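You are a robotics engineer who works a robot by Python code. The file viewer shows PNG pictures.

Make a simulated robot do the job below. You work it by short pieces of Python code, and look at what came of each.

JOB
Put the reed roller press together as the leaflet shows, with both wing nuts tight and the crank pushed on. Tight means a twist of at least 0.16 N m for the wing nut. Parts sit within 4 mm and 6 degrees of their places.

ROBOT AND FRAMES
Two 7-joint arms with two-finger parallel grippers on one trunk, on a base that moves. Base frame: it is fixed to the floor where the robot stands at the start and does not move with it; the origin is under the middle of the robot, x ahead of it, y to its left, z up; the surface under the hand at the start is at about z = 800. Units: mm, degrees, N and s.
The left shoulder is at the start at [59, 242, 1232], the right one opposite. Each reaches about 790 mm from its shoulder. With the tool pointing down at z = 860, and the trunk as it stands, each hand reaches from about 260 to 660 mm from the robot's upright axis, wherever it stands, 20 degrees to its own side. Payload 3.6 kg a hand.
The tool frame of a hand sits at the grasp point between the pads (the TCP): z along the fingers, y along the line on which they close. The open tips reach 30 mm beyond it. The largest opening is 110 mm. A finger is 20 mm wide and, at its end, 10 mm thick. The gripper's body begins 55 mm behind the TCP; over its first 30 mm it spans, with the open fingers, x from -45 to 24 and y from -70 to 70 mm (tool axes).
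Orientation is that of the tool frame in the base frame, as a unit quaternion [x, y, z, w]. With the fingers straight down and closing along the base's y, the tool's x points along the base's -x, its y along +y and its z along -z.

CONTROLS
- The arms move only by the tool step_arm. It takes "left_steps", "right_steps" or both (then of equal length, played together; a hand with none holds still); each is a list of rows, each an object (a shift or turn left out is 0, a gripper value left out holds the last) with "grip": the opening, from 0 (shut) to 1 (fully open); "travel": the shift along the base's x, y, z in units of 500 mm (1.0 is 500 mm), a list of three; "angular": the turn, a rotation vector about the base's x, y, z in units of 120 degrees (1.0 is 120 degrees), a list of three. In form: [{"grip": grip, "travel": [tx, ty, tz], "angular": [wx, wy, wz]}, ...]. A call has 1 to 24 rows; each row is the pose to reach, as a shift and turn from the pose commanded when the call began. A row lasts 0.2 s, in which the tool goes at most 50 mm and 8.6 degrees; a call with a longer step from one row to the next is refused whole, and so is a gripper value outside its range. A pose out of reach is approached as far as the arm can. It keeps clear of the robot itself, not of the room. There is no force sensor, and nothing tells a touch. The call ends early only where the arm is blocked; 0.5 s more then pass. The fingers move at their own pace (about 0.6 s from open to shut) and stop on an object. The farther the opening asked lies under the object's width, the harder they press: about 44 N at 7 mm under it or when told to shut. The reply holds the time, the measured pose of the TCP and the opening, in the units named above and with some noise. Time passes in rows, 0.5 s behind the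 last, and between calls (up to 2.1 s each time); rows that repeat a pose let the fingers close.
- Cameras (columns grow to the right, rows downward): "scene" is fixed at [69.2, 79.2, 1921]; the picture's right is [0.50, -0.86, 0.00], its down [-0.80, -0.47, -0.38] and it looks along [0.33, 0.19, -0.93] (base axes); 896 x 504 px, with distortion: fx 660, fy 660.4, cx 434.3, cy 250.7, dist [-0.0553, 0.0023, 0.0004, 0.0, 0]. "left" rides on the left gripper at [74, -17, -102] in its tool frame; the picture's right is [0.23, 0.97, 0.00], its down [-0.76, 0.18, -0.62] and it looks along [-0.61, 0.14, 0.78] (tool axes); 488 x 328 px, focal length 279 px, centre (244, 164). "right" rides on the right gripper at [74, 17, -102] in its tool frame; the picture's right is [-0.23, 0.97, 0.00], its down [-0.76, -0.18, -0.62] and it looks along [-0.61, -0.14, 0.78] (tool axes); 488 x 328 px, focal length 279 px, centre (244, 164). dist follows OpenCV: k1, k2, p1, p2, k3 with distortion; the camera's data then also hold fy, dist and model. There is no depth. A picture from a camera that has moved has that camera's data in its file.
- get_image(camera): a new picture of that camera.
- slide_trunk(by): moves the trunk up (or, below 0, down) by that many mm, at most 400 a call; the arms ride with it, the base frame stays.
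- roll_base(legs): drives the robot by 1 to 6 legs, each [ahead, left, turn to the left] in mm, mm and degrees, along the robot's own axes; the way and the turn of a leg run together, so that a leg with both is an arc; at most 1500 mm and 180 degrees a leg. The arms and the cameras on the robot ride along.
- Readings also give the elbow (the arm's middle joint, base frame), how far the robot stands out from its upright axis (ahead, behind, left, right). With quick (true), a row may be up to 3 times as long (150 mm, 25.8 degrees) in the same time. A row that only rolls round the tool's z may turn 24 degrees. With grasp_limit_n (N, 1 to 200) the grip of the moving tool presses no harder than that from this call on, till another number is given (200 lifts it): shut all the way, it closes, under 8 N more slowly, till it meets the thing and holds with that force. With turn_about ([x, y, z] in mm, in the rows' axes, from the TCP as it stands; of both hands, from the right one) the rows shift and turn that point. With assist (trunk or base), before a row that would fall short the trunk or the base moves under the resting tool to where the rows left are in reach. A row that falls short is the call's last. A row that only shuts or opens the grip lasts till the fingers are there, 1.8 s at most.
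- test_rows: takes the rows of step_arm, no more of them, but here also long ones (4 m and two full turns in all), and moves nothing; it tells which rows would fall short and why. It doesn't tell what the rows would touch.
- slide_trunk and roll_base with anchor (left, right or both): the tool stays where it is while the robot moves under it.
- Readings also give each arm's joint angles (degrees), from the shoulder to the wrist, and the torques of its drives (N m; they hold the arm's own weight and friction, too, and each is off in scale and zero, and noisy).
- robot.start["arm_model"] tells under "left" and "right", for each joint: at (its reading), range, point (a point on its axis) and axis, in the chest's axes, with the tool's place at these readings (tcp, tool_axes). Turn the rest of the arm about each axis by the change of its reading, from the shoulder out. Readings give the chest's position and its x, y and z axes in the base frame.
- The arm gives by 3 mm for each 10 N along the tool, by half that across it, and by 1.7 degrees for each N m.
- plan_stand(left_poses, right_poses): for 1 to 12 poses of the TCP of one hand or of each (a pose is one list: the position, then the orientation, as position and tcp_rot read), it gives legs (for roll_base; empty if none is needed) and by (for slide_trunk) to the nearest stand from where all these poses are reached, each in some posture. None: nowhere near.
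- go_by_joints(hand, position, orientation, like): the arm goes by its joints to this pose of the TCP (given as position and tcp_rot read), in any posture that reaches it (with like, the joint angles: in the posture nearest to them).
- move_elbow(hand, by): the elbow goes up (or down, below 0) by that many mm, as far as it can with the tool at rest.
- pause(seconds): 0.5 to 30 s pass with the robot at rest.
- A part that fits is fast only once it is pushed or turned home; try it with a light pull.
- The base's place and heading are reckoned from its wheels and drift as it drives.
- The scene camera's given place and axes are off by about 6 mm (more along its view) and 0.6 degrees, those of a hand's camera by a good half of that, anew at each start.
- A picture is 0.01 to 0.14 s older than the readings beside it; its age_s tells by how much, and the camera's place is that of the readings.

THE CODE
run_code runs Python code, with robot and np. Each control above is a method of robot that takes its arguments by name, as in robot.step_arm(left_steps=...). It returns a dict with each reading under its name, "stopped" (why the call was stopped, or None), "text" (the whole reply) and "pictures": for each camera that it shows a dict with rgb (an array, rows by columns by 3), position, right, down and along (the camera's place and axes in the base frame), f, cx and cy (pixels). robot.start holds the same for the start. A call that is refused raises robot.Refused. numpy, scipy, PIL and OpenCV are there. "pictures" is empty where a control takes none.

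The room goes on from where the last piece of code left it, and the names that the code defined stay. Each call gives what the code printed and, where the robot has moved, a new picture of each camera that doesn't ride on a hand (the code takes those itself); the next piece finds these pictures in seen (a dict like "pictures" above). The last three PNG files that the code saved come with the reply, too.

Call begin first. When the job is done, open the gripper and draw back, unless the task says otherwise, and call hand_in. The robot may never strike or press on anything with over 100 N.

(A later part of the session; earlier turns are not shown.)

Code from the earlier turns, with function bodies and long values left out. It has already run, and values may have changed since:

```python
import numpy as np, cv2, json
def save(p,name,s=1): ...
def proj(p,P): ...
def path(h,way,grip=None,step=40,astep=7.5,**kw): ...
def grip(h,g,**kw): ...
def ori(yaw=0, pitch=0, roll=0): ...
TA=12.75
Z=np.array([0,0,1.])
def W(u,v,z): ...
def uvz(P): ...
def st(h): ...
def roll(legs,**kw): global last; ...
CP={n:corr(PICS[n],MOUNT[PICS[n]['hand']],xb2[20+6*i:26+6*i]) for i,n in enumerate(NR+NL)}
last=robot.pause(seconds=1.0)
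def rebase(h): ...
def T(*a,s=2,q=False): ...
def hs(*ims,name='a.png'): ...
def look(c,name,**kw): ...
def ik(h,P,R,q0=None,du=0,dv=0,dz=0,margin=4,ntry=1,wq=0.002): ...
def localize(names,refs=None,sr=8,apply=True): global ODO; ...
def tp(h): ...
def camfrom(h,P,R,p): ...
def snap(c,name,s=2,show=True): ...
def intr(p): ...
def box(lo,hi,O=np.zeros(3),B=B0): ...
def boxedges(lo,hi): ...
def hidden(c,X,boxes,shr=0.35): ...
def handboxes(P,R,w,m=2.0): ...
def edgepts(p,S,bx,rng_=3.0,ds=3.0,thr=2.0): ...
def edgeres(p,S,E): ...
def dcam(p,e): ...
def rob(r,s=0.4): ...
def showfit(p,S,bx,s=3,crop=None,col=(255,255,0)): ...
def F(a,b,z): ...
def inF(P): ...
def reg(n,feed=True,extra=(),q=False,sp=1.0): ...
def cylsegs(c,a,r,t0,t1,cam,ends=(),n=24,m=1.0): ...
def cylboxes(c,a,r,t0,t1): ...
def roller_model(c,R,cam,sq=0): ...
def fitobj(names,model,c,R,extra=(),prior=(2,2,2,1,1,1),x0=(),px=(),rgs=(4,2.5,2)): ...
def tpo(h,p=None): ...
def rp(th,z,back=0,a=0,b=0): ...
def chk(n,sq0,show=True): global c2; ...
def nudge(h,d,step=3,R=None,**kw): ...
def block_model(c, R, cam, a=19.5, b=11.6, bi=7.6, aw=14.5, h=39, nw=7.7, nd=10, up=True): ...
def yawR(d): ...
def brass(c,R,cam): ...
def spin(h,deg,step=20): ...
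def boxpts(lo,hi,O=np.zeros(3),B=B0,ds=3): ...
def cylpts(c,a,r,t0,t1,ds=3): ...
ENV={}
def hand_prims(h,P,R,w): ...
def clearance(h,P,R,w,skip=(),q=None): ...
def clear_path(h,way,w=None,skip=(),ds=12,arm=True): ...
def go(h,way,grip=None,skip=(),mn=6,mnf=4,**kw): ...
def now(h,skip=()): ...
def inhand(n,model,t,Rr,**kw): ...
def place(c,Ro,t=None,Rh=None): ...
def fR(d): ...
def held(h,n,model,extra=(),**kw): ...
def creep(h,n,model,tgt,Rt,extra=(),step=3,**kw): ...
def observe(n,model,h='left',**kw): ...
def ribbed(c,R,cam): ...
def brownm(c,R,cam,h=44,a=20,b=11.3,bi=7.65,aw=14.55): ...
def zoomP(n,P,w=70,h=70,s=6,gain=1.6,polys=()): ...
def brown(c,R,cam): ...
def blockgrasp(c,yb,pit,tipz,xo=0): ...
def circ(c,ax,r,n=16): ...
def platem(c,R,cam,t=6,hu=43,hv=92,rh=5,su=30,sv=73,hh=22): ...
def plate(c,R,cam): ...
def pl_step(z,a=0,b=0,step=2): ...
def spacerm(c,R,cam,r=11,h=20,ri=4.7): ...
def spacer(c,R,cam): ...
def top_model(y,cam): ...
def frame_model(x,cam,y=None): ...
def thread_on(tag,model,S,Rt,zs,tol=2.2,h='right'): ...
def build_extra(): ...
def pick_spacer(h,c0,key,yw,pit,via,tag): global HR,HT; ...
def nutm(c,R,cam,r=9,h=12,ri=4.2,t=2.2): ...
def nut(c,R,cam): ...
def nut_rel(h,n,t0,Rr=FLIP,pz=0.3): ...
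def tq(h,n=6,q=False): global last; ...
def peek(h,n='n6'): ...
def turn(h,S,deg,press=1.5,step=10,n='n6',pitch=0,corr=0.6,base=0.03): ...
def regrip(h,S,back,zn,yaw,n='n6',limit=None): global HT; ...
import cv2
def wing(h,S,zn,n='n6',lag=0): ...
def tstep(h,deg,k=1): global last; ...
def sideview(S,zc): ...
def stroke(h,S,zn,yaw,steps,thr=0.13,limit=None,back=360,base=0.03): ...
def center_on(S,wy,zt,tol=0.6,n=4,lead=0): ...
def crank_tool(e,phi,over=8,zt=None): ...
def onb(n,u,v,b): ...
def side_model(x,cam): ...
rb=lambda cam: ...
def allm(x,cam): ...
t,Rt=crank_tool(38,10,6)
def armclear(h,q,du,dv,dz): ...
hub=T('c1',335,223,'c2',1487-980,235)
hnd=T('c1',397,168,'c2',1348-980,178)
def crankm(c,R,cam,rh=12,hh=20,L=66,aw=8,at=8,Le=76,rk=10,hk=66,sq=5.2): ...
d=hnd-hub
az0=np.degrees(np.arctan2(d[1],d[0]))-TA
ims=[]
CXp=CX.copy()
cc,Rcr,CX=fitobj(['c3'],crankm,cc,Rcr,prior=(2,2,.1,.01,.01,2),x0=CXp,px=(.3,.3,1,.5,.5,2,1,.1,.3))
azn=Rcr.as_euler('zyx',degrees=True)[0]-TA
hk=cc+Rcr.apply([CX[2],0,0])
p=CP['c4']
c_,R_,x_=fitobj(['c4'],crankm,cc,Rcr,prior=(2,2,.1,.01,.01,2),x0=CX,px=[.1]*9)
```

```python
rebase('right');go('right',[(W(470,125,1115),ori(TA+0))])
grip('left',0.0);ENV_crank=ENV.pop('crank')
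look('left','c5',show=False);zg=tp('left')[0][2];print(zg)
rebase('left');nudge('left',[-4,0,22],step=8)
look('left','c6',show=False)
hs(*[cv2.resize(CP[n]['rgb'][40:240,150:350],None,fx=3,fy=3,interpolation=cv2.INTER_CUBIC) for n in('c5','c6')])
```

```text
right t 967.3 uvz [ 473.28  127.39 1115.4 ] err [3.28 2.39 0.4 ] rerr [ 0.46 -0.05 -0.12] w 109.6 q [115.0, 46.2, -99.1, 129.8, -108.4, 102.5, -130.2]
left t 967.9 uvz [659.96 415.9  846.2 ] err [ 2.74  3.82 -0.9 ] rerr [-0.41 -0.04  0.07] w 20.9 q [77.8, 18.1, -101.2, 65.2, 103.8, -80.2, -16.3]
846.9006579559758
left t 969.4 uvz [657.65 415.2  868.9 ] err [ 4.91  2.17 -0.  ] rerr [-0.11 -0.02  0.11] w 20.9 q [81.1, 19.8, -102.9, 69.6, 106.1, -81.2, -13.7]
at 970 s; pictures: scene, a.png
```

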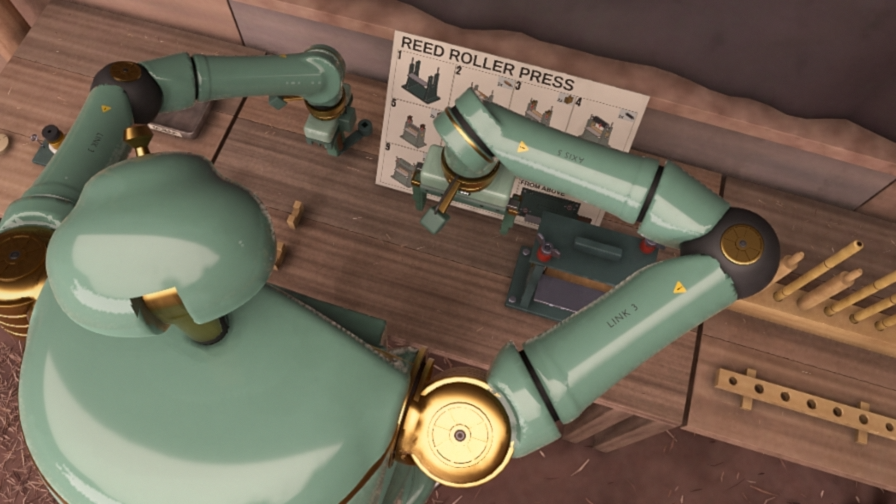

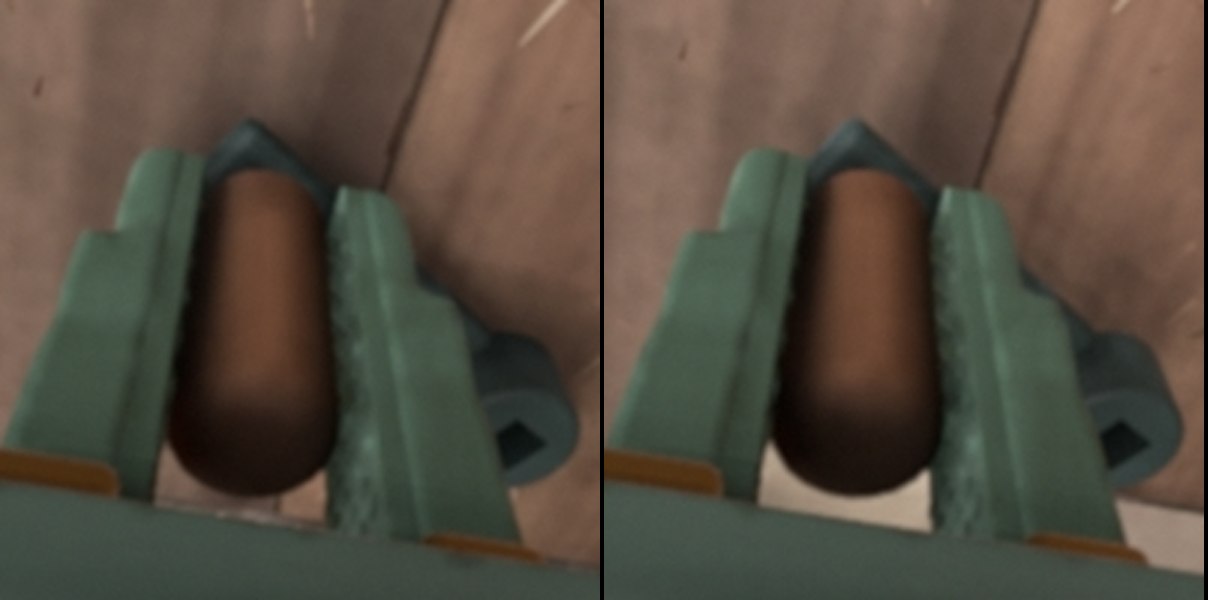

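```python
Rc=yawR(60);ch=W(505,325,800.6);kk=ch+Rc.apply([68.6,0,0]);Rl=ori(TA-90+60-azn)
rebase('left')
go('left',[(W(620,410,895),None),(W(545,388,895),None),(kk+Z*85,Rl),(kk+Z*56,Rl)],step=25)
rebase('left');path('left',[(kk+Z*(zg-800.6+2),Rl)],step=4);look('left','c7',show=False);print(uvz(tp('left')[0]),last['left_joint torques'])
rebase('left');path('left',[(kk+Z*(zg-800.6-0.8),Rl)],step=2);look('left','c8',show=False);print(uvz(tp('left')[0]),last['left_joint torques'])
hs(*[cv2.resize(CP[n]['rgb'][40:240,150:350],None,fx=3,fy=3,interpolation=cv2.INTER_CUBIC) for n in('c7','c8')])
```

```text
left t 974.4 uvz [543.43 385.27 856.2 ] err [ 4.13  0.86 -0.4 ] rerr [ 0.23 -0.03  0.72] w 20.9 q [77.8, 25.5, -104.6, 97.6, 94.2, -84.3, -77.0]
left t 975.3 uvz [541.36 387.48 848.8 ] err [ 2.06  3.07 -0.1 ] rerr [-0.32  0.27 -0.43] w 20.9 q [76.6, 25.7, -104.5, 96.9, 93.3, -83.1, -79.2]
[538.08 384.8  848.49] [14.82, 0.82, 6.52, 1.39, -0.04, 0.13, 0.03]
left t 976.5 uvz [542.61 386.17 846.  ] err [ 3.31  1.76 -0.1 ] rerr [0.01 0.11 0.03] w 20.9 q [76.6, 25.2, -104.6, 96.2, 93.3, -83.4, -78.6]
[539.94 384.53 846.92] [14.21, 0.82, 6.07, 1.0, -0.24, 0.09, 0.1]
at 977 s; pictures: scene, a.png
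```

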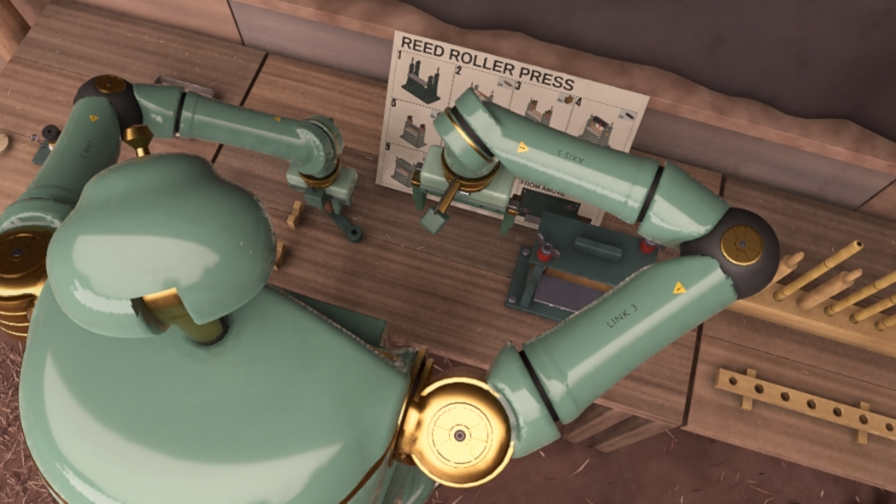

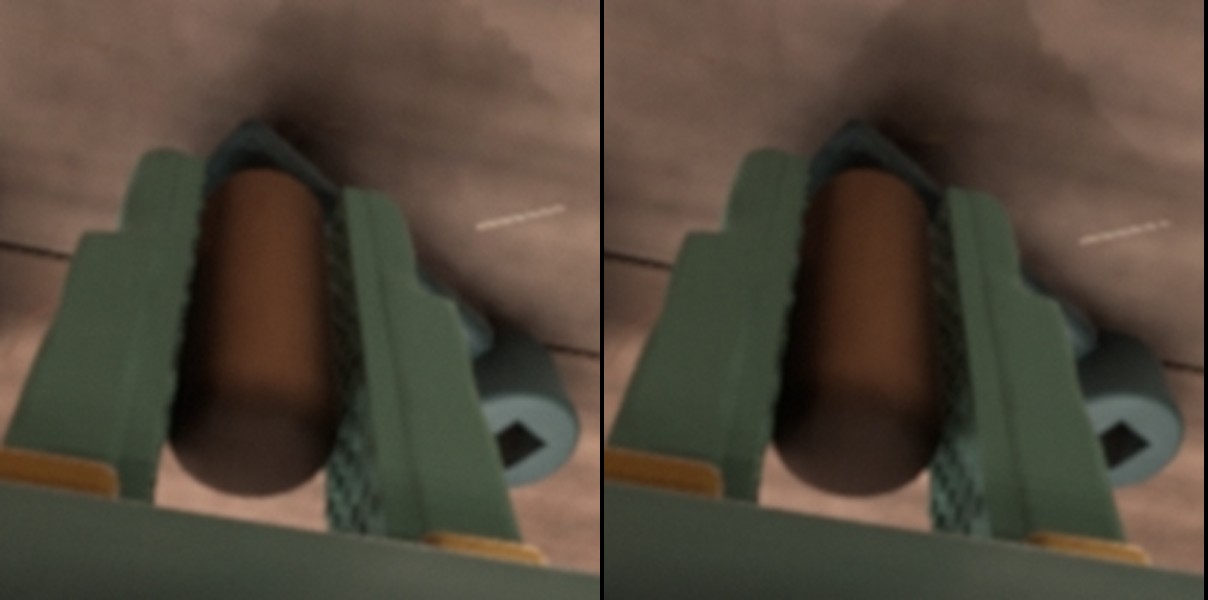

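```python
nudge('left',[0,0,-0.7],step=1);print(last['left_joint torques'])
grip('left',40/110)
rebase('left');nudge('left',[0,0,85],step=15)
look('left','c9',show=False)
cc,Rcr,_=fitobj(['c9'],crankm,ch,Rc,prior=(3,3,.1,.01,.01,3),x0=CX,px=[.1]*9,rgs=(5,4,2.5,2));print(uvz(cc),Rcr.as_euler('zyx',degrees=True)[0]-TA)
p=CP['c9'];hs(showfit(p,*fitobj.m(p),s=2))
def crankpts(c,R):
    B=R.as_matrix();return np.vstack([cylpts(c,B[:,2],13.8,0,19),boxpts([0,-9,0],[78,9,10],c,B),cylpts(c+B[:,0]*68.6,B[:,2],11.2,8,66)])
ENV['crank']=crankpts(cc,Rcr)
go('left',[(W(520,450,1000),ori(TA-120)),(W(480,520,1080),ori(TA-60))])
```

```text
left t 977.2 uvz [542.7  386.15 846.  ] err [3.4  1.74 0.6 ] rerr [0.01 0.11 0.03] w 20.9 q [76.6, 25.2, -104.6, 96.1, 93.4, -83.4, -78.8]
[14.23, 0.89, 6.05, 1.06, -0.28, 0.11, 0.1]
left t 977.8 uvz [542.02 387.22 844.2 ] err [ 2.72  2.82 -1.2 ] rerr [ 0.2  -0.25  0.03] w 40.1 q [76.4, 25.1, -104.8, 96.4, 92.6, -83.3, -78.2]
left t 979.6 uvz [542.66 385.03 929.7 ] err [ 4.    1.1  -0.34] rerr [-0.04 -0.09  0.  ] w 40.1 q [86.8, 27.8, -102.8, 105.5, 104.1, -90.9, -72.5]
fit ['c9'] F [-15.93 399.65 800.6 ] d [-3.49 -0.24  0.    0.    0.   -0.26 13.61 18.06 68.64  9.03  9.26 76.04 10.92 66.    4.68] sd [0.23 0.23 0.1  0.01 0.01 0.29 0.1  0.1  0.1  0.09 0.1  0.1  0.08 0.1  0.1 ] n 55 med 0.2
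[501.51 324.77 800.6 ] 59.74131828119806
left t 984.0 uvz [ 483.56  523.49 1079.7 ] err [ 3.56  3.49 -0.3 ] rerr [-0.32 -0.05  0.12] w 40.1 q [121.8, 56.9, -115.0, 131.0, 127.2, -94.1, 38.8]
at 984 s; pictures: scene, a.png
```

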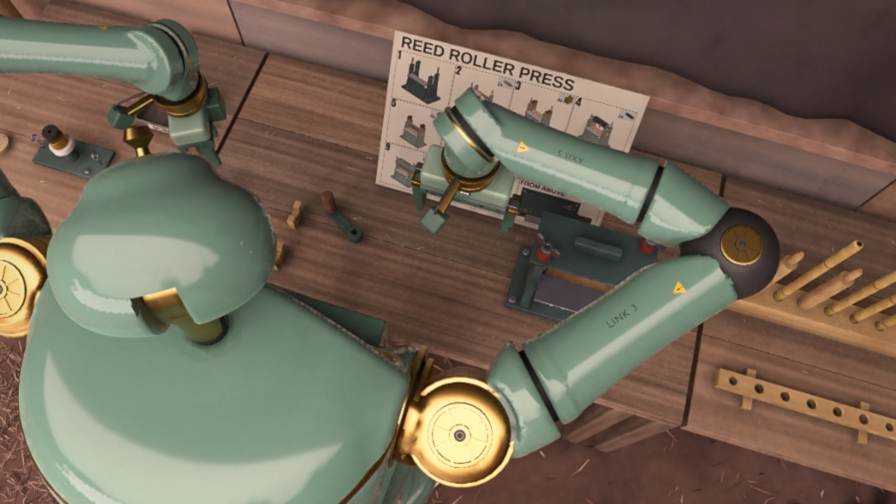

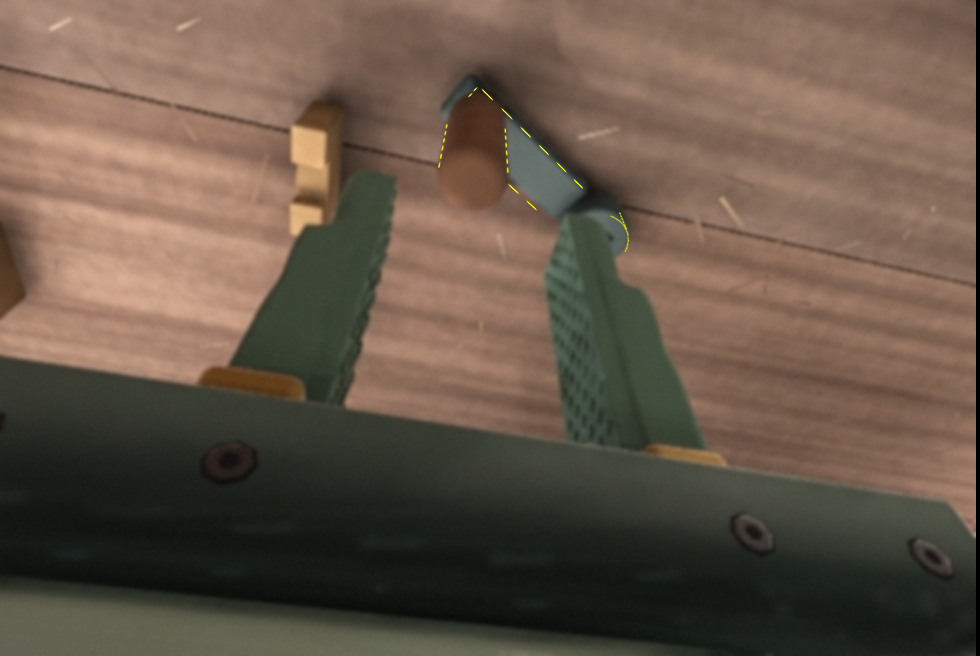

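```python
roll([[-80,130,0]])
KF={h:None for h in('left','right')}
rebase('left');rebase('right');st('left');st('right')
go('right',[(W(470,230,1060),ori(TA-10))])
look('right','la',show=False)
go('right',[(W(470,300,980),ori(TA-45))])
look('right','lc',show=False)
localize(['la','lc'])
hs(*[cv2.resize(CP[n]['rgb'],None,fx=2,fy=2,interpolation=cv2.INTER_CUBIC) for n in('la','lc')])
```

```text
None [-54.5, 420.6, 12.8] [ 39.67 422.26   0.  ] [418.0, 306.0, 559.0, 512.0]
left t 985.9 uvz [ 402.35  655.77 1080.1 ] err [ 3.92  2.3  -0.18] rerr [-0.02 -0.04  0.1 ] w 40.1 q [121.7, 56.8, -115.0, 130.9, 127.3, -94.1, 38.7]
right t 985.9 uvz [ 390.48  260.34 1116.1 ] err [3.23 1.83 0.56] rerr [0.06 0.03 0.08] w 109.6 q [115.1, 46.1, -99.1, 129.7, -108.4, 102.6, -130.3]
right t 987.6 uvz [ 475.41  231.49 1058.7 ] err [ 5.41  1.49 -1.3 ] rerr [ 0.02  0.11 -0.  ] w 109.6 q [108.0, 44.9, -104.7, 112.9, -113.7, 97.3, -133.5]
right t 989.6 uvz [474.65 301.99 980.4 ] err [4.65 1.99 0.4 ] rerr [-0.1   0.06  0.2 ] w 109.6 q [94.1, 32.7, -102.1, 107.4, -123.2, 93.4, -87.9]
odo [-2.03 -3.32 -0.17] was [-3.83 -2.32 -0.07] n 418 med 0.25 inl 0.94
   la 261 [-2.25 -3.21  0.87]
   lc 157 [-2.26 -3.21 -0.04]
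at 990 s; pictures: scene, a.png
```

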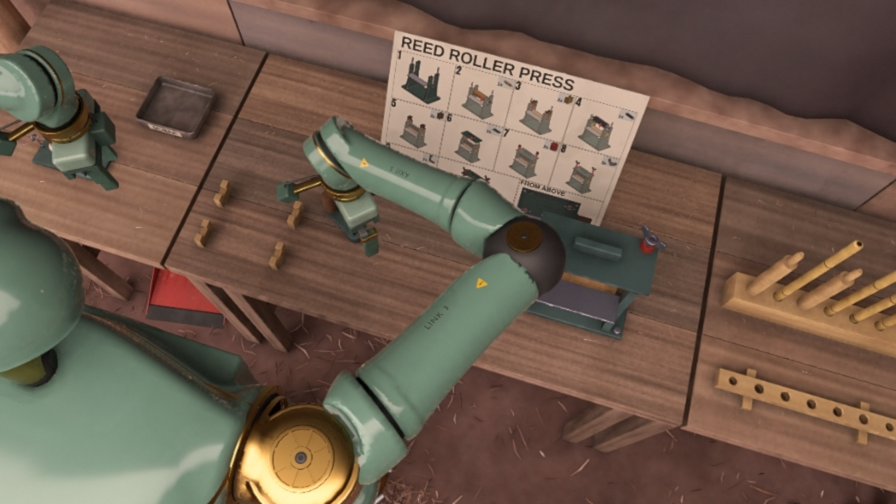

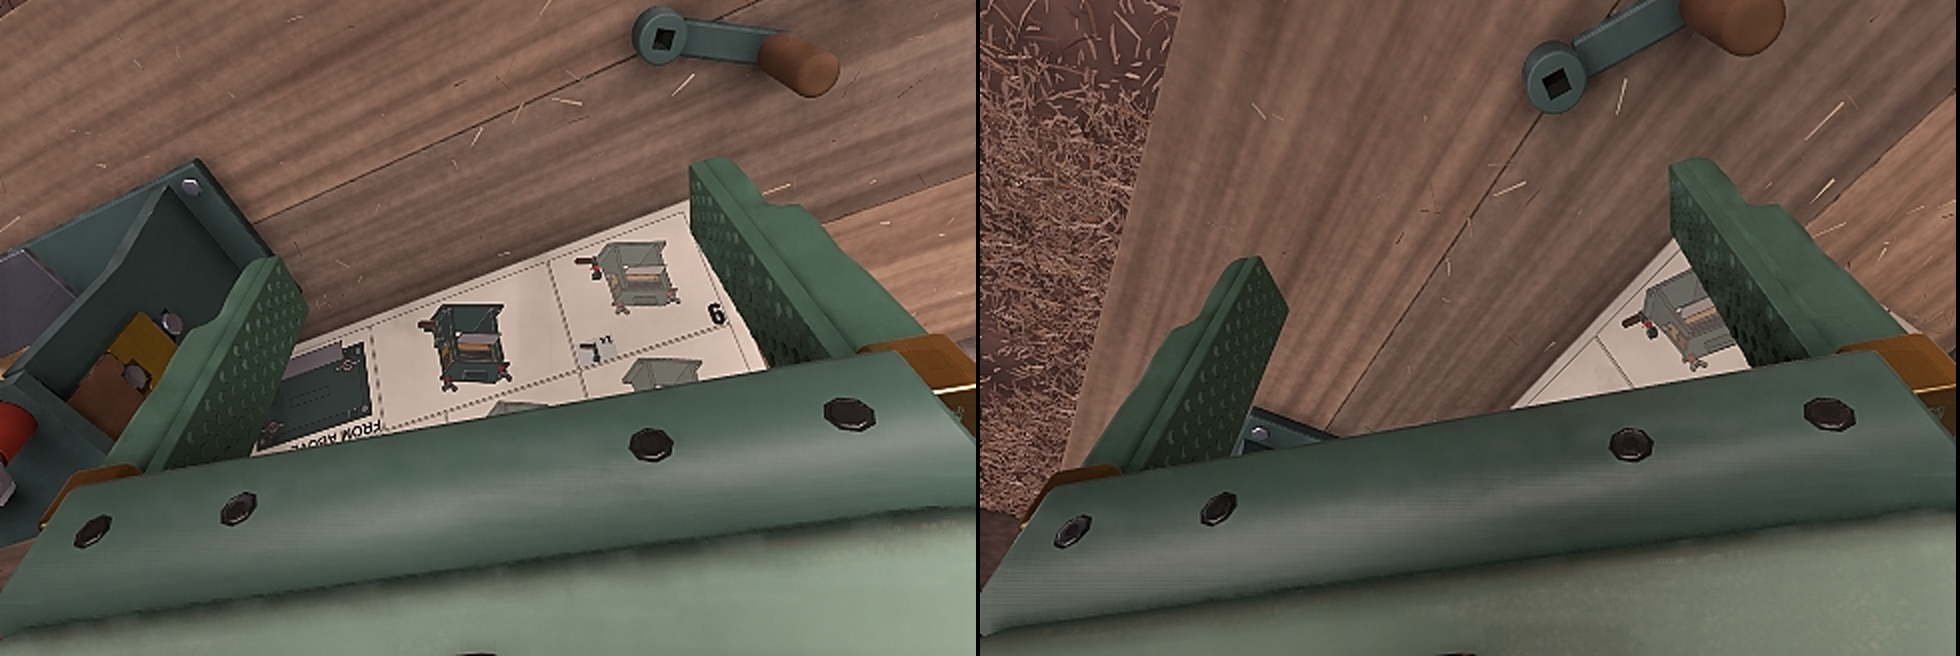

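```python
go('right',[(W(520,345,935),ori(TA-80))])
look('right','d1',show=False)
t,Rt=crank_tool(38,10,6);Pg=cc+Rcr.apply(t);Rg=Rcr*Rt
go('right',[(Pg+Z*110,ori(TA-110,-25)),(Pg+Z*70,Rg)],step=25,grip=50/110)
look('right','d2',show=False);now('right')
im=np.ascontiguousarray(CP['la']['rgb'][110:205,195:350][::-1,::-1]);save(cv2.resize(im,None,fx=8,fy=8,interpolation=cv2.INTER_CUBIC),'b.png')
hs(*[cv2.resize(CP[n]['rgb'],None,fx=2,fy=2,interpolation=cv2.INTER_CUBIC) for n in('d1','d2')])
```

```text
right t 991.6 uvz [521.09 349.52 934.7 ] err [ 1.09  4.52 -0.3 ] rerr [-0.17 -0.16 -0.16] w 109.6 q [85.4, 20.9, -98.3, 88.3, -127.5, 93.3, -58.8]
right t 994.5 uvz [498.42 311.89 898.  ] err [ 3.02  3.67 -0.95] rerr [ 0.08  0.12 -0.36] w 49.7 q [46.5, 48.7, -69.6, 103.4, -106.6, 37.0, -44.1]
{'body': (94.9, 'table'), 'back': (111.0, 'table'), 'fing': (49.2, 'crank'), 'cam': (165.8, 'crank'), 'wrist': (138.9, 'table'), 'arm': (71.5, 'nutL')} [ 252.65  -31.64 1082.5 ]
at 995 s; pictures: scene, b.png, a.png
```

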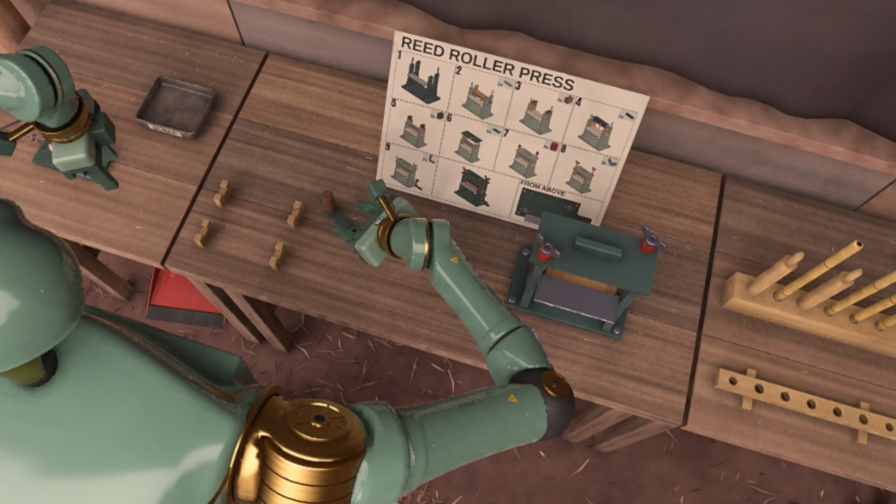

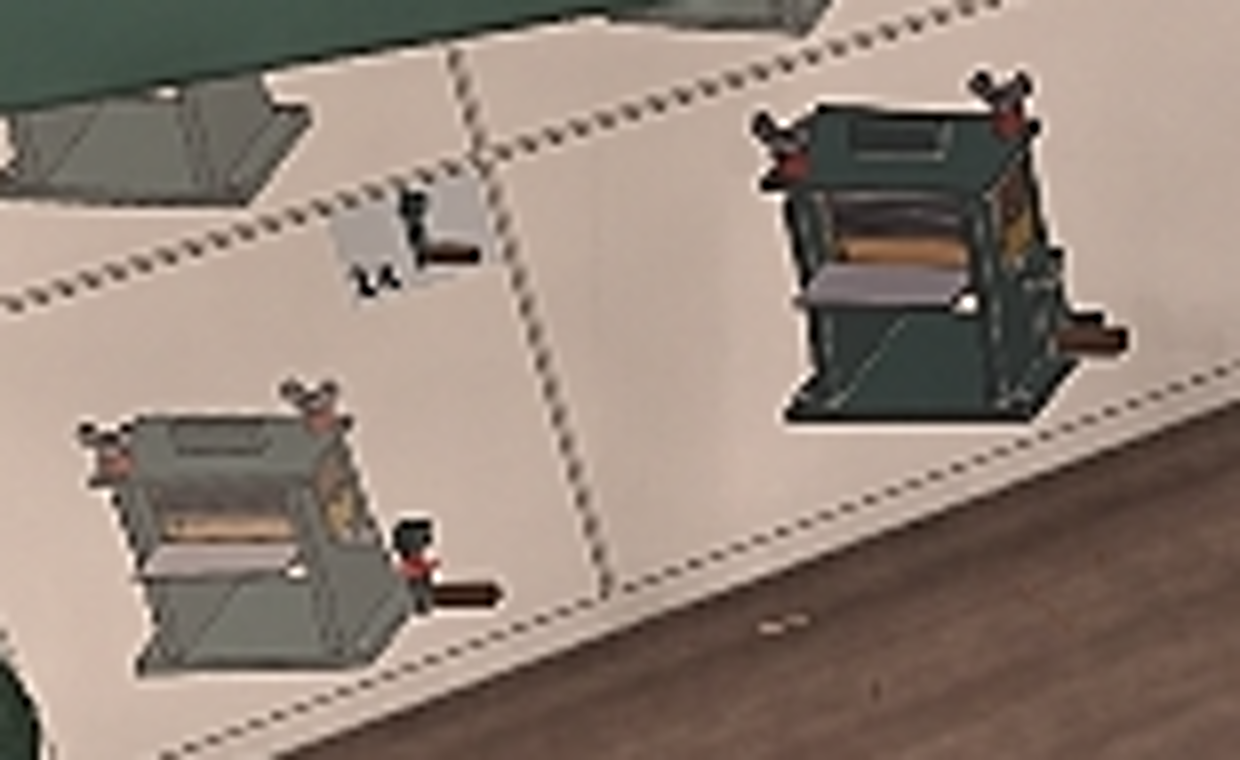

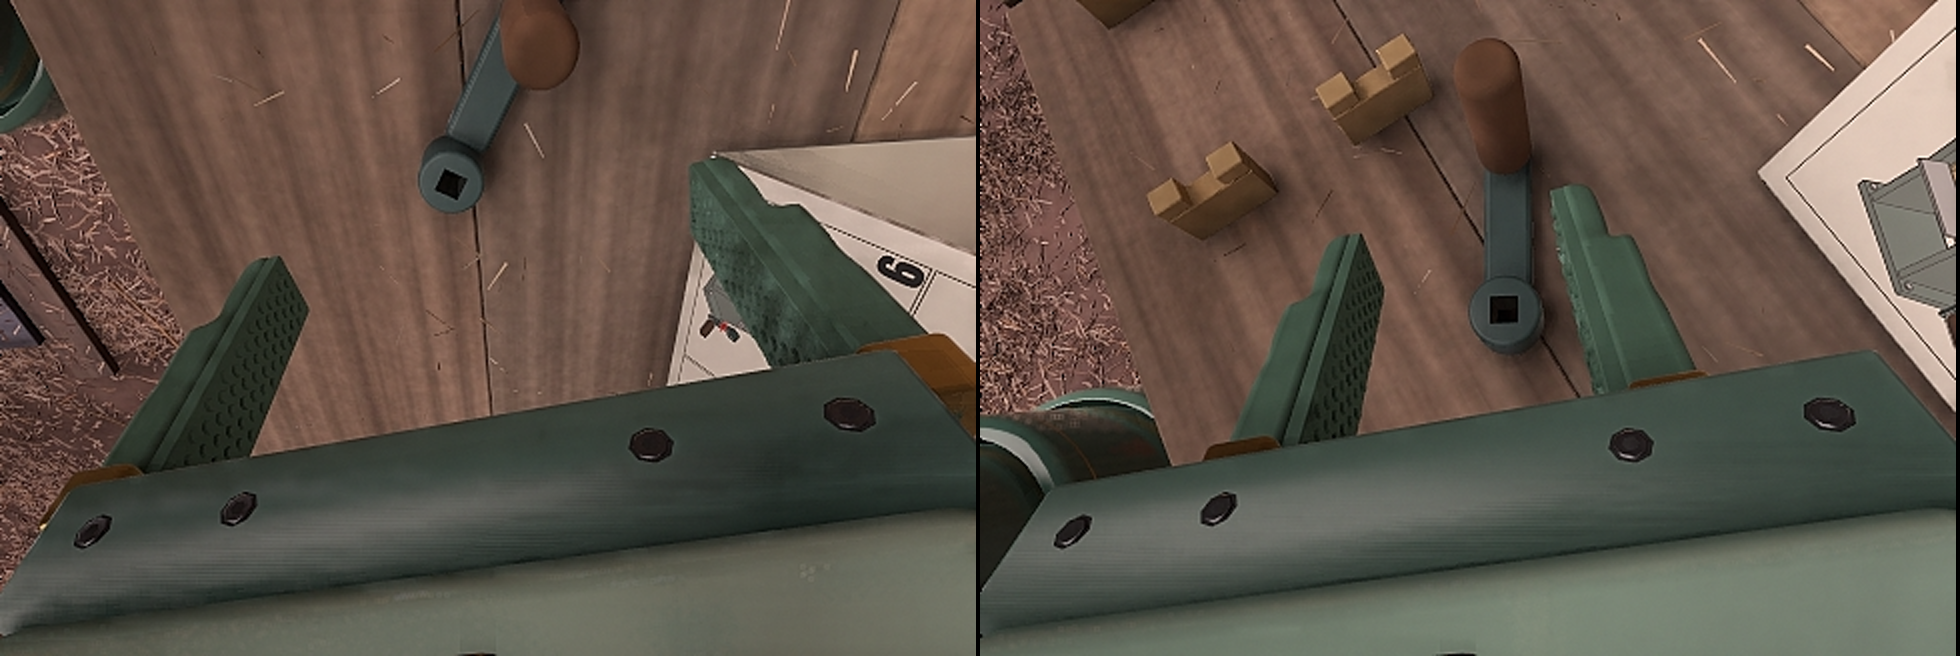

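```python
def crankm(c,R,cam,rh=13.8,hh=19,L=69,aw=9,at=9,Le=77,rk=11,hk=66,sq=5.2):
    B=R.as_matrix();a=B[:,2];cc=(cam-c)@B
    S=cylsegs(c,a,rh,0,hh,cam,((hh-.6,rh-.15),),m=1.5);bx=cylboxes(c,a,rh-.3,0,hh-.8)
    k=c+B[:,0]*L;S+=cylsegs(k,a,rk,at+12,hk-10,cam,(),m=0);bx+=cylboxes(k,a,rk,at,hk)
    for s in(1,-1):
        zz=1.5 if cc[1]*s>aw else at-1.5
        S.append((c+B@[rh+2,s*aw,zz],c+B@[L-12,s*aw,zz]))
        S+=[(c+B@[s*sq,-sq+1,hh],c+B@[s*sq,sq-1,hh]),(c+B@[-sq+1,s*sq,hh],c+B@[sq-1,s*sq,hh])]
    bx.append(box([0,-aw+.5,1.6],[Le-.5,aw-.5,at-2],c,B))
    return np.array(S),bx
CX=np.array([13.8,19,69,9,9,77,11,66,5.2])
cc,Rcr,_=fitobj(['d2'],crankm,cc,Rcr,prior=(3,3,.1,.01,.01,3),x0=CX,px=[.1]*9,rgs=(5,4,2.5,2))
cc,Rcr,CX=fitobj(['d1','d2','lc','la'],crankm,cc,Rcr,prior=(3,3,.1,.01,.01,3),x0=CX,px=(1,2,2,1,2,.1,1,.1,1));print(uvz(cc),Rcr.as_euler('zyx',degrees=True)[0]-TA,CX)
ims=[]
for n in('d1','d2','lc'):
    p=CP[n];u,v=proj(p,cc+Rcr.apply([20,0,10]))[0].astype(int);v=max(v,55);ims.append(showfit(p,*fitobj.m(p),s=7,crop=(u-40,v-55,u+40,v+45)))
hs(*ims)
```

```text
fit ['d2'] F [-15.87 395.1  800.6 ] d [ 0.06 -4.54  0.    0.    0.   -1.8  13.78 19.   69.    9.03  9.   77.   11.   66.    5.23] sd [0.21 0.21 0.1  0.01 0.01 0.23 0.09 0.1  0.1  0.08 0.1  0.1  0.09 0.1  0.09] n 71 med 0.23
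fit ['d1', 'd2', 'lc', 'la'] F [-15.2  393.36 800.62] d [ 0.67 -1.74  0.01  0.    0.    2.02 13.91 19.19 69.46  8.83  9.41 77.   12.07 66.    5.04] sd [0.13 0.15 0.1  0.01 0.01 0.17 0.13 0.41 0.53 0.1  0.63 0.1  0.13 0.1  0.18] n 221 med 0.29
[502.21 318.48 800.62] 59.96028288253085 [13.91 19.19 69.46  8.83  9.41 77.   12.07 66.    5.04]
at 995 s; pictures: a.png
```

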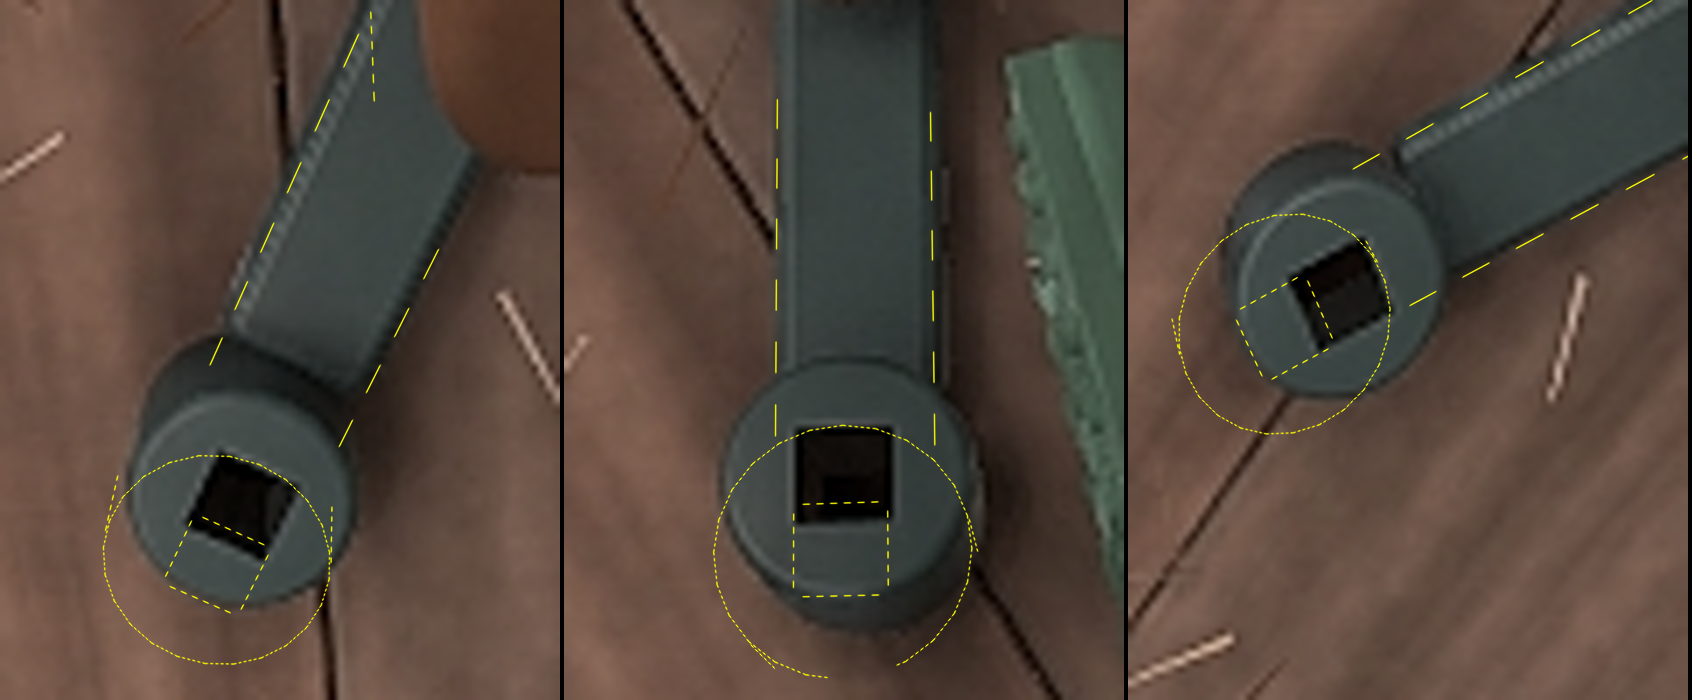

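```python
hub=T('d1',451,186,'d2',1502-980,308,'lc',1556-980,82,'la',664,39)
cc=hub.copy();cc[2]=800.6
CX=np.array([13.9,hub[2]-800.6,69,9,9,77,11.5,66,5.1])
cc,Rcr,CX=fitobj(['d1','d2','lc','la'],crankm,cc,yawR(60),prior=(2,2,.1,.01,.01,3),x0=CX,px=(1,2,2,1,2,.1,1,.1,1),rgs=(2.5,2,1.5));print(uvz(cc),Rcr.as_euler('zyx',degrees=True)[0]-TA,CX)
ims=[]
for n in('d1','d2','lc'):
    p=CP[n];u,v=proj(p,cc+Rcr.apply([20,0,10]))[0].astype(int);v=max(v,55);ims.append(showfit(p,*fitobj.m(p),s=7,crop=(u-40,v-55,u+40,v+45)))
hs(*ims)
```

```text
uvz [505.89 325.94 820.21] [0.68, 0.47, 0.72, 0.32]
fit ['d1', 'd2', 'lc', 'la'] F [-11.52 400.67 800.61] d [ 0.03 -0.16  0.01  0.    0.    0.16 13.59 19.11 69.05  8.16  7.57 77.   11.85 66.    5.2 ] sd [0.08 0.08 0.1  0.01 0.01 0.13 0.08 0.28 0.26 0.08 0.54 0.1  0.15 0.1  0.1 ] n 296 med 0.18
[505.92 325.78 800.61] 60.16470018669433 [13.59 19.11 69.05  8.16  7.57 77.   11.85 66.    5.2 ]
at 995 s; pictures: a.png
```

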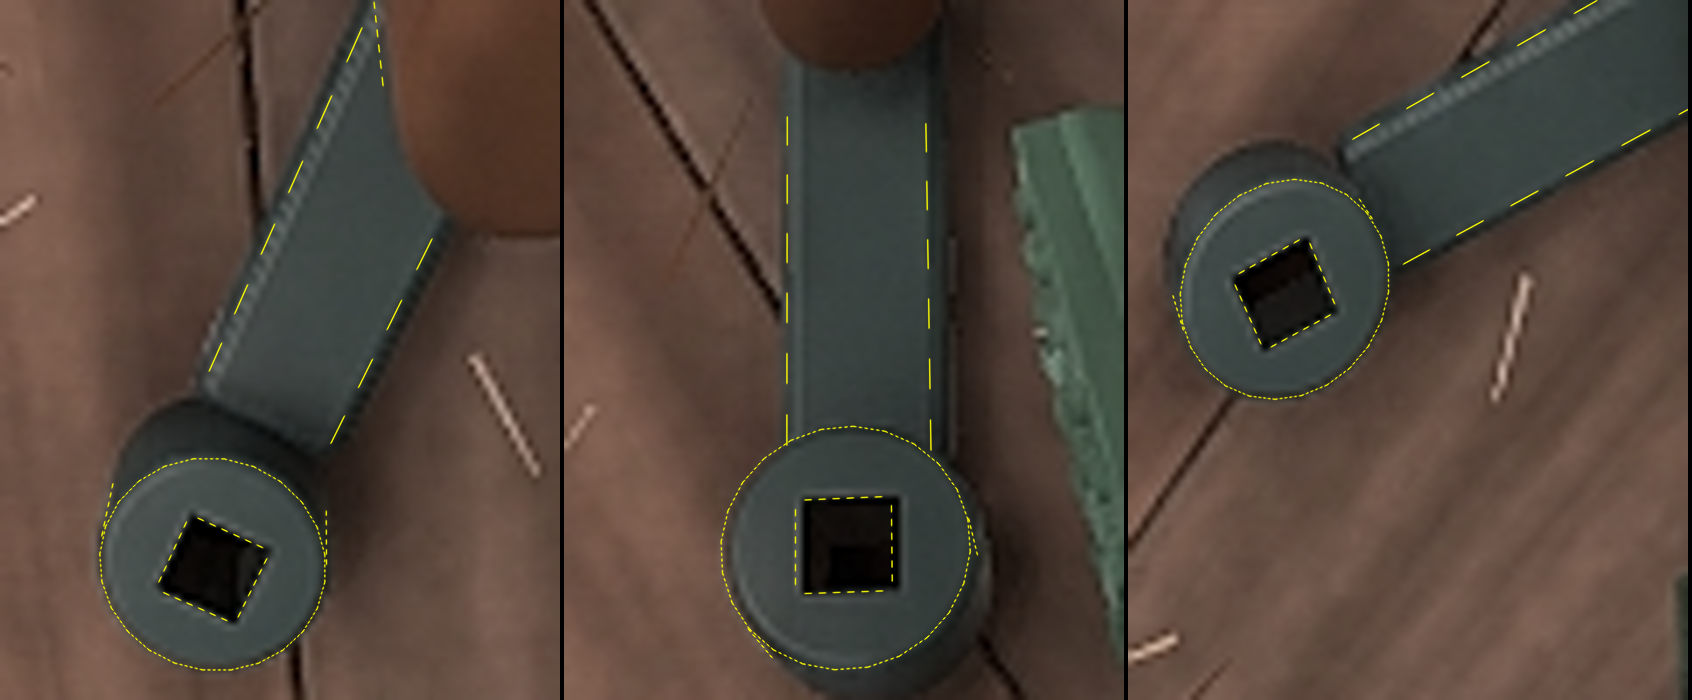

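```python
CX=np.array([13.9,19.7,69.5,8.8,8.5,77,11.8,66,5.2])
def crank(c,R,cam): return crankm(c,R,cam,*CX)
t,Rt=crank_tool(38,10,8)
cc,Rcr,_=fitobj(['d2'],crank,cc,Rcr,prior=(2,2,.1,.01,.01,2),rgs=(2.5,2,1.5))
ENV['crank']=crankpts(cc,Rcr)
for dz in(30,10):
    rebase('right');Pg=cc+Rcr.apply(t);Rg=Rcr*Rt
    go('right',[(Pg+Z*dz,Rg)],step=10,grip=46/110)
    look('right','d3',show=False)
    cc,Rcr,_=fitobj(['d3'],crank,cc,Rcr,prior=(2,2,1.0,.01,.01,2),rgs=(3,2,1.5));print(uvz(cc));cc[2]=800.6
    p=CP['d3'];print('tcp in crank',Rcr.inv().apply(p['tcp']-cc),'want',t,np.degrees((Rcr.inv()*p['R']*Rt.inv()).as_rotvec()))
now('right');hs(showfit(p,*fitobj.m(p),s=3))
```

```text
fit ['d2'] F [-10.94 400.38 800.61] d [ 0.59 -0.29  0.    0.    0.    0.58] sd [0.13 0.15 0.1  0.01 0.01 0.16] n 87 med 0.27
  closest ('fing', (16.0, 'crank', 3))
right t 996.1 uvz [501.22 313.82 858.5 ] err [-0.13  3.1  -0.46] rerr [-0.21  0.04  0.46] w 45.8 q [44.4, 44.9, -70.1, 95.3, -100.1, 35.7, -55.4]
fit ['d3'] F [-10.87 399.96 800.56] d [ 0.06 -0.42 -0.05 -0.   -0.    0.13] sd [0.09 0.26 0.66 0.01 0.01 0.13] n 107 med 0.19
[506.57 325.07 800.56]
tcp in crank [-15.22  -2.33  58.09] want [-15.4   -2.72  28.35] [-0.13  0.18  0.17]
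  closest ('fing', (9.0, 'crank', 1))
right t 997.6 uvz [502.33 311.93 839.2 ] err [0.88 1.64 0.25] rerr [ 0.42 -0.14  0.5 ] w 45.8 q [42.2, 43.3, -69.4, 91.7, -96.2, 34.6, -61.3]
fit ['d3'] F [-10.9  400.14 799.9 ] d [-0.03  0.18 -0.7  -0.   -0.   -0.26] sd [0.09 0.28 0.61 0.01 0.01 0.15] n 103 med 0.24
[506.54 325.25 799.9 ]
tcp in crank [-16.78  -3.23  38.29] want [-15.4   -2.72  28.35] [-0.14 -0.41  0.4 ]
{'body': (36.0, 'table'), 'back': (51.9, 'table'), 'fing': (8.8, 'crank'), 'cam': (122.2, 'crank'), 'wrist': (79.9, 'table'), 'arm': (75.1, 'nutL')} [ 251.2  -10.4 1056.3]
at 998 s; pictures: scene, a.png
```

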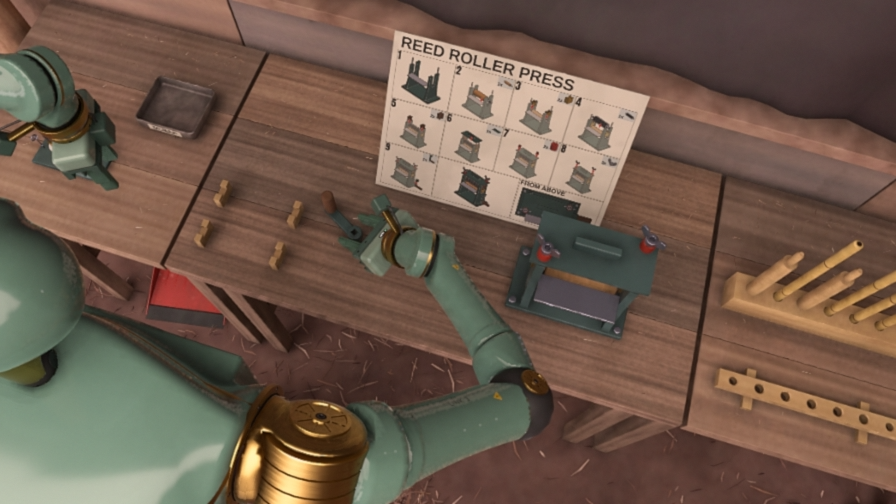

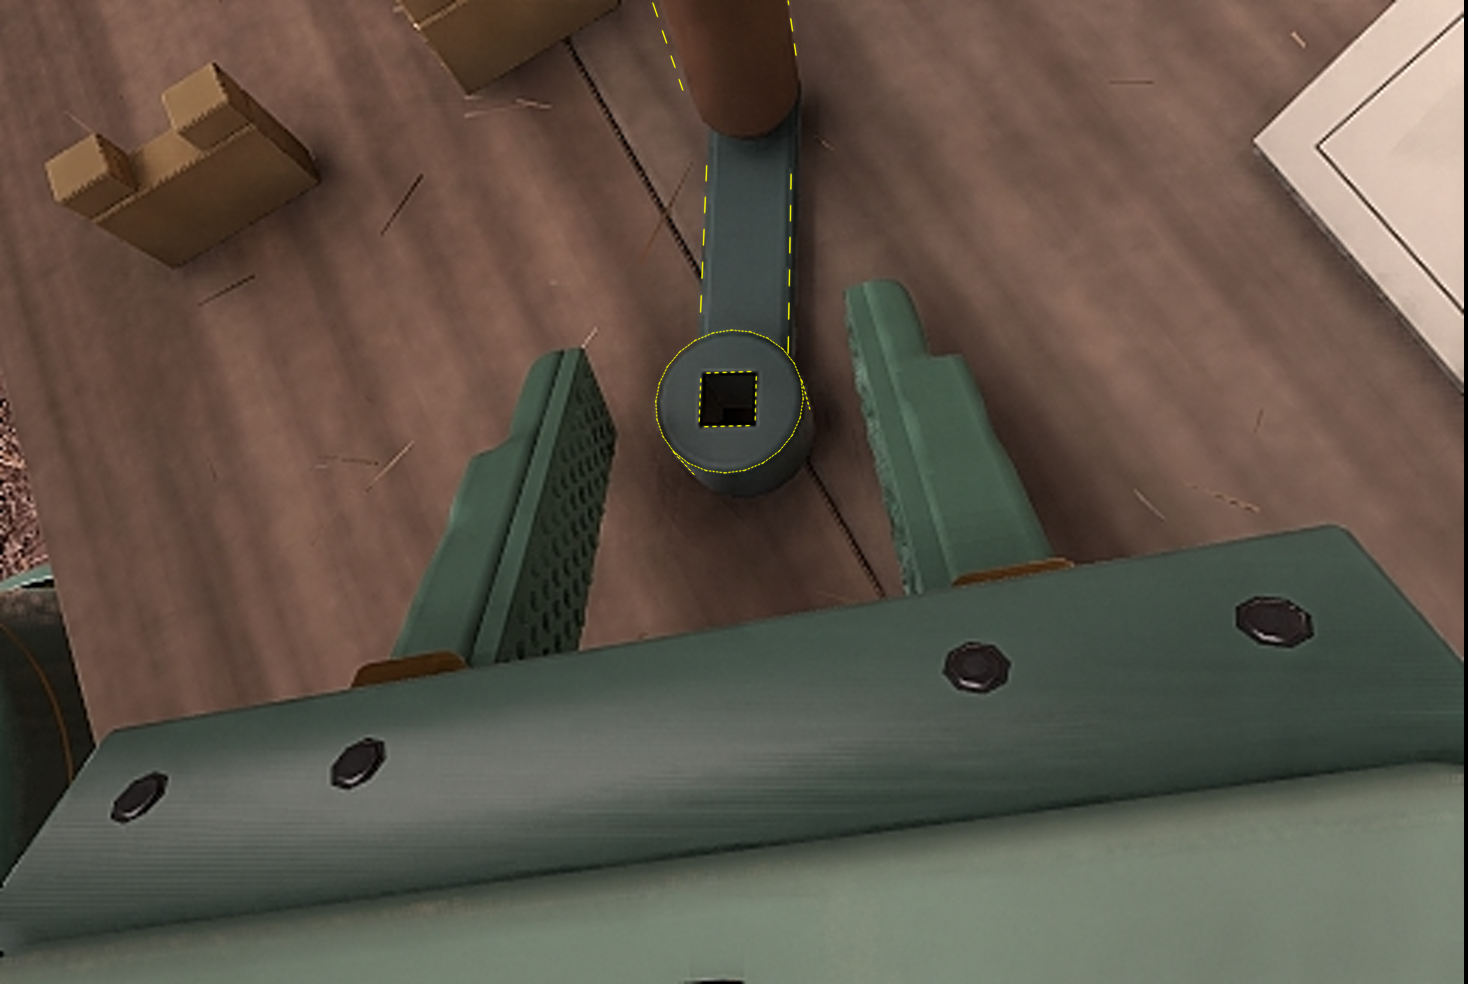

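```python
CX[6]=11.0
for k in range(3):
    rebase('right');Pg=cc+Rcr.apply(t);Rg=Rcr*Rt
    go('right',[(Pg,Rg)],step=4,mnf=1,verbose=False)
    look('right','d4',show=False)
    cc,Rcr,_=fitobj(['d4'],crank,cc,Rcr,prior=(2,2,.2,.01,.01,2),rgs=(3,2,1.5));cc[2]=800.6
    p=CP['d4'];e=Rcr.inv().apply(p['tcp']-cc)-t;print('err',e,np.degrees((Rcr.inv()*p['R']*Rt.inv()).as_rotvec()))
    if np.abs(e).max()<0.8: break
grip('right',0.0)
look('right','d5',show=False);p=CP['d5']
c5,R5,_=fitobj(['d5'],crank,cc,Rcr,prior=(2,2,.2,.01,.01,8),rgs=(5,3,2,1.5));print(uvz(c5),R5.as_euler('zyx',degrees=True)[0]-TA)
hs(showfit(p,*fitobj.m(p),s=4,crop=(160,0,330,220)))
```

```text
closest ('fing', (2.0, 'table', 0))
fit ['d4'] F [-11.13 399.78 800.64] d [-0.23 -0.36  0.04  0.    0.   -0.13] sd [0.09 0.12 0.19 0.01 0.01 0.15] n 102 med 0.18
err [0.88 0.13 1.63] [0.01 0.24 0.07]
  closest ('fing', (2.0, 'table', 0))
fit ['d4'] F [-10.77 400.27 800.59] d [ 0.36  0.49 -0.01  0.    0.   -0.28] sd [0.08 0.12 0.19 0.01 0.01 0.15] n 101 med 0.22
err [ 0.12  0.3  -0.35] [-0.02  0.27  0.34]
right t 1001.4 uvz [502.11 314.13 829.9 ] err [1.03 3.99 0.95] rerr [0.1  0.21 0.19] w 24.2 q [41.5, 42.3, -69.5, 89.9, -95.9, 34.0, -62.0]
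fit ['d5'] F [-11.56 398.96 800.6 ] d [-0.79 -1.31  0.    0.    0.    3.24] sd [0.12 0.14 0.2  0.01 0.01 0.2 ] n 48 med 0.25
[505.87 324.06 800.6 ] 63.451990210591774
at 1002 s; pictures: scene, a.png
```

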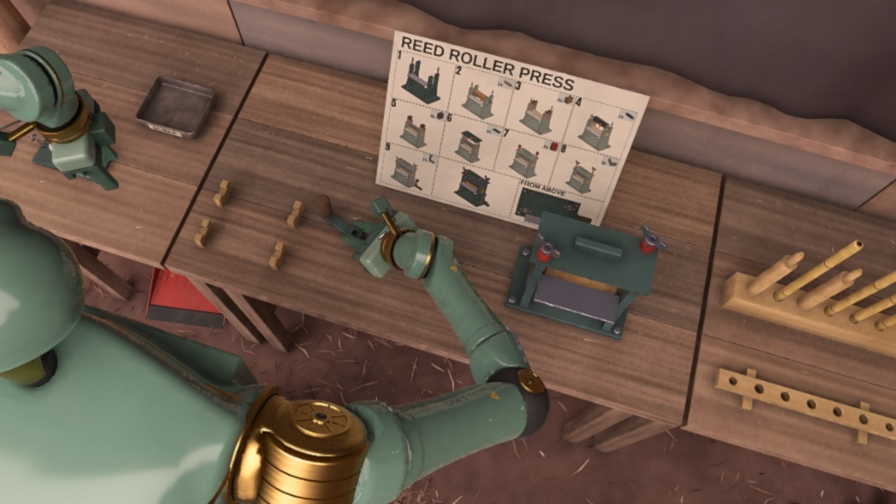

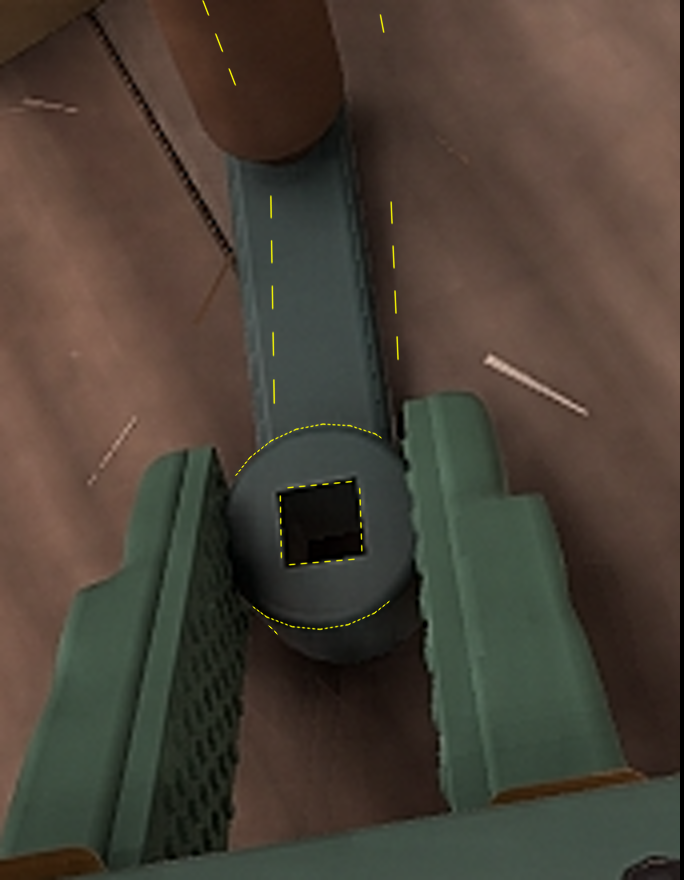

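```python
c5,R5,_=fitobj(['d5'],crank,c5,yawR(70),prior=(2,2,.2,.01,.01,4),rgs=(3,2,1.5));print(uvz(c5),R5.as_euler('zyx',degrees=True)[0]-TA)
im1=showfit(p,*fitobj.m(p),s=4,crop=(160,0,330,220))
HT=p['R'].inv().apply(c5-p['tcp']);HR=p['R'].inv()*R5;print(HT,HR.as_euler('zyx',degrees=True));HT0,HR0=HT.copy(),HR
del ENV['crank']
rebase('right');nudge('right',[0,0,15],step=5);nudge('right',[0,0,60],step=20)
look('right','d6',show=False);p=CP['d6']
HT,HR=inhand('d6',crank,HT0,HR0,prior=(1,1,1,2,2,2),rgs=(3,2,1.5))
hs(im1,showfit(p,*fitobj.m(p),s=4,crop=(160,0,330,220)))
```

```text
fit ['d5'] F [-11.56 398.97 800.62] d [ 0.    0.01  0.02  0.    0.   -0.82] sd [0.09 0.12 0.2  0.01 0.01 0.13] n 78 med 0.12
[505.88 324.07 800.62] 69.1794140811412
[-13.38   0.27  28.6 ] [ -1.08  52.09 179.64]
right t 1003.0 uvz [501.83 313.79 843.2 ] err [ 0.88  3.19 -0.55] rerr [-0.15  0.09  0.25] w 24.2 q [42.9, 43.7, -69.9, 92.9, -98.2, 34.6, -58.0]
right t 1004.0 uvz [501.66 313.52 902.4 ] err [ 0.72  2.92 -1.35] rerr [-0.15  0.09  0.25] w 24.2 q [47.7, 48.1, -69.6, 102.3, -104.6, 38.6, -46.9]
fit ['d6'] F [-11.44 398.92 874.08] d [-0.11  0.03  0.74  1.47  0.3   0.09] sd [0.17 0.47 0.66 0.85 0.53 0.14] n 95 med 0.19
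in hand [-12.8    0.16  28.15] [0.55 1.29 0.55]
at 1005 s; pictures: scene, a.png
```

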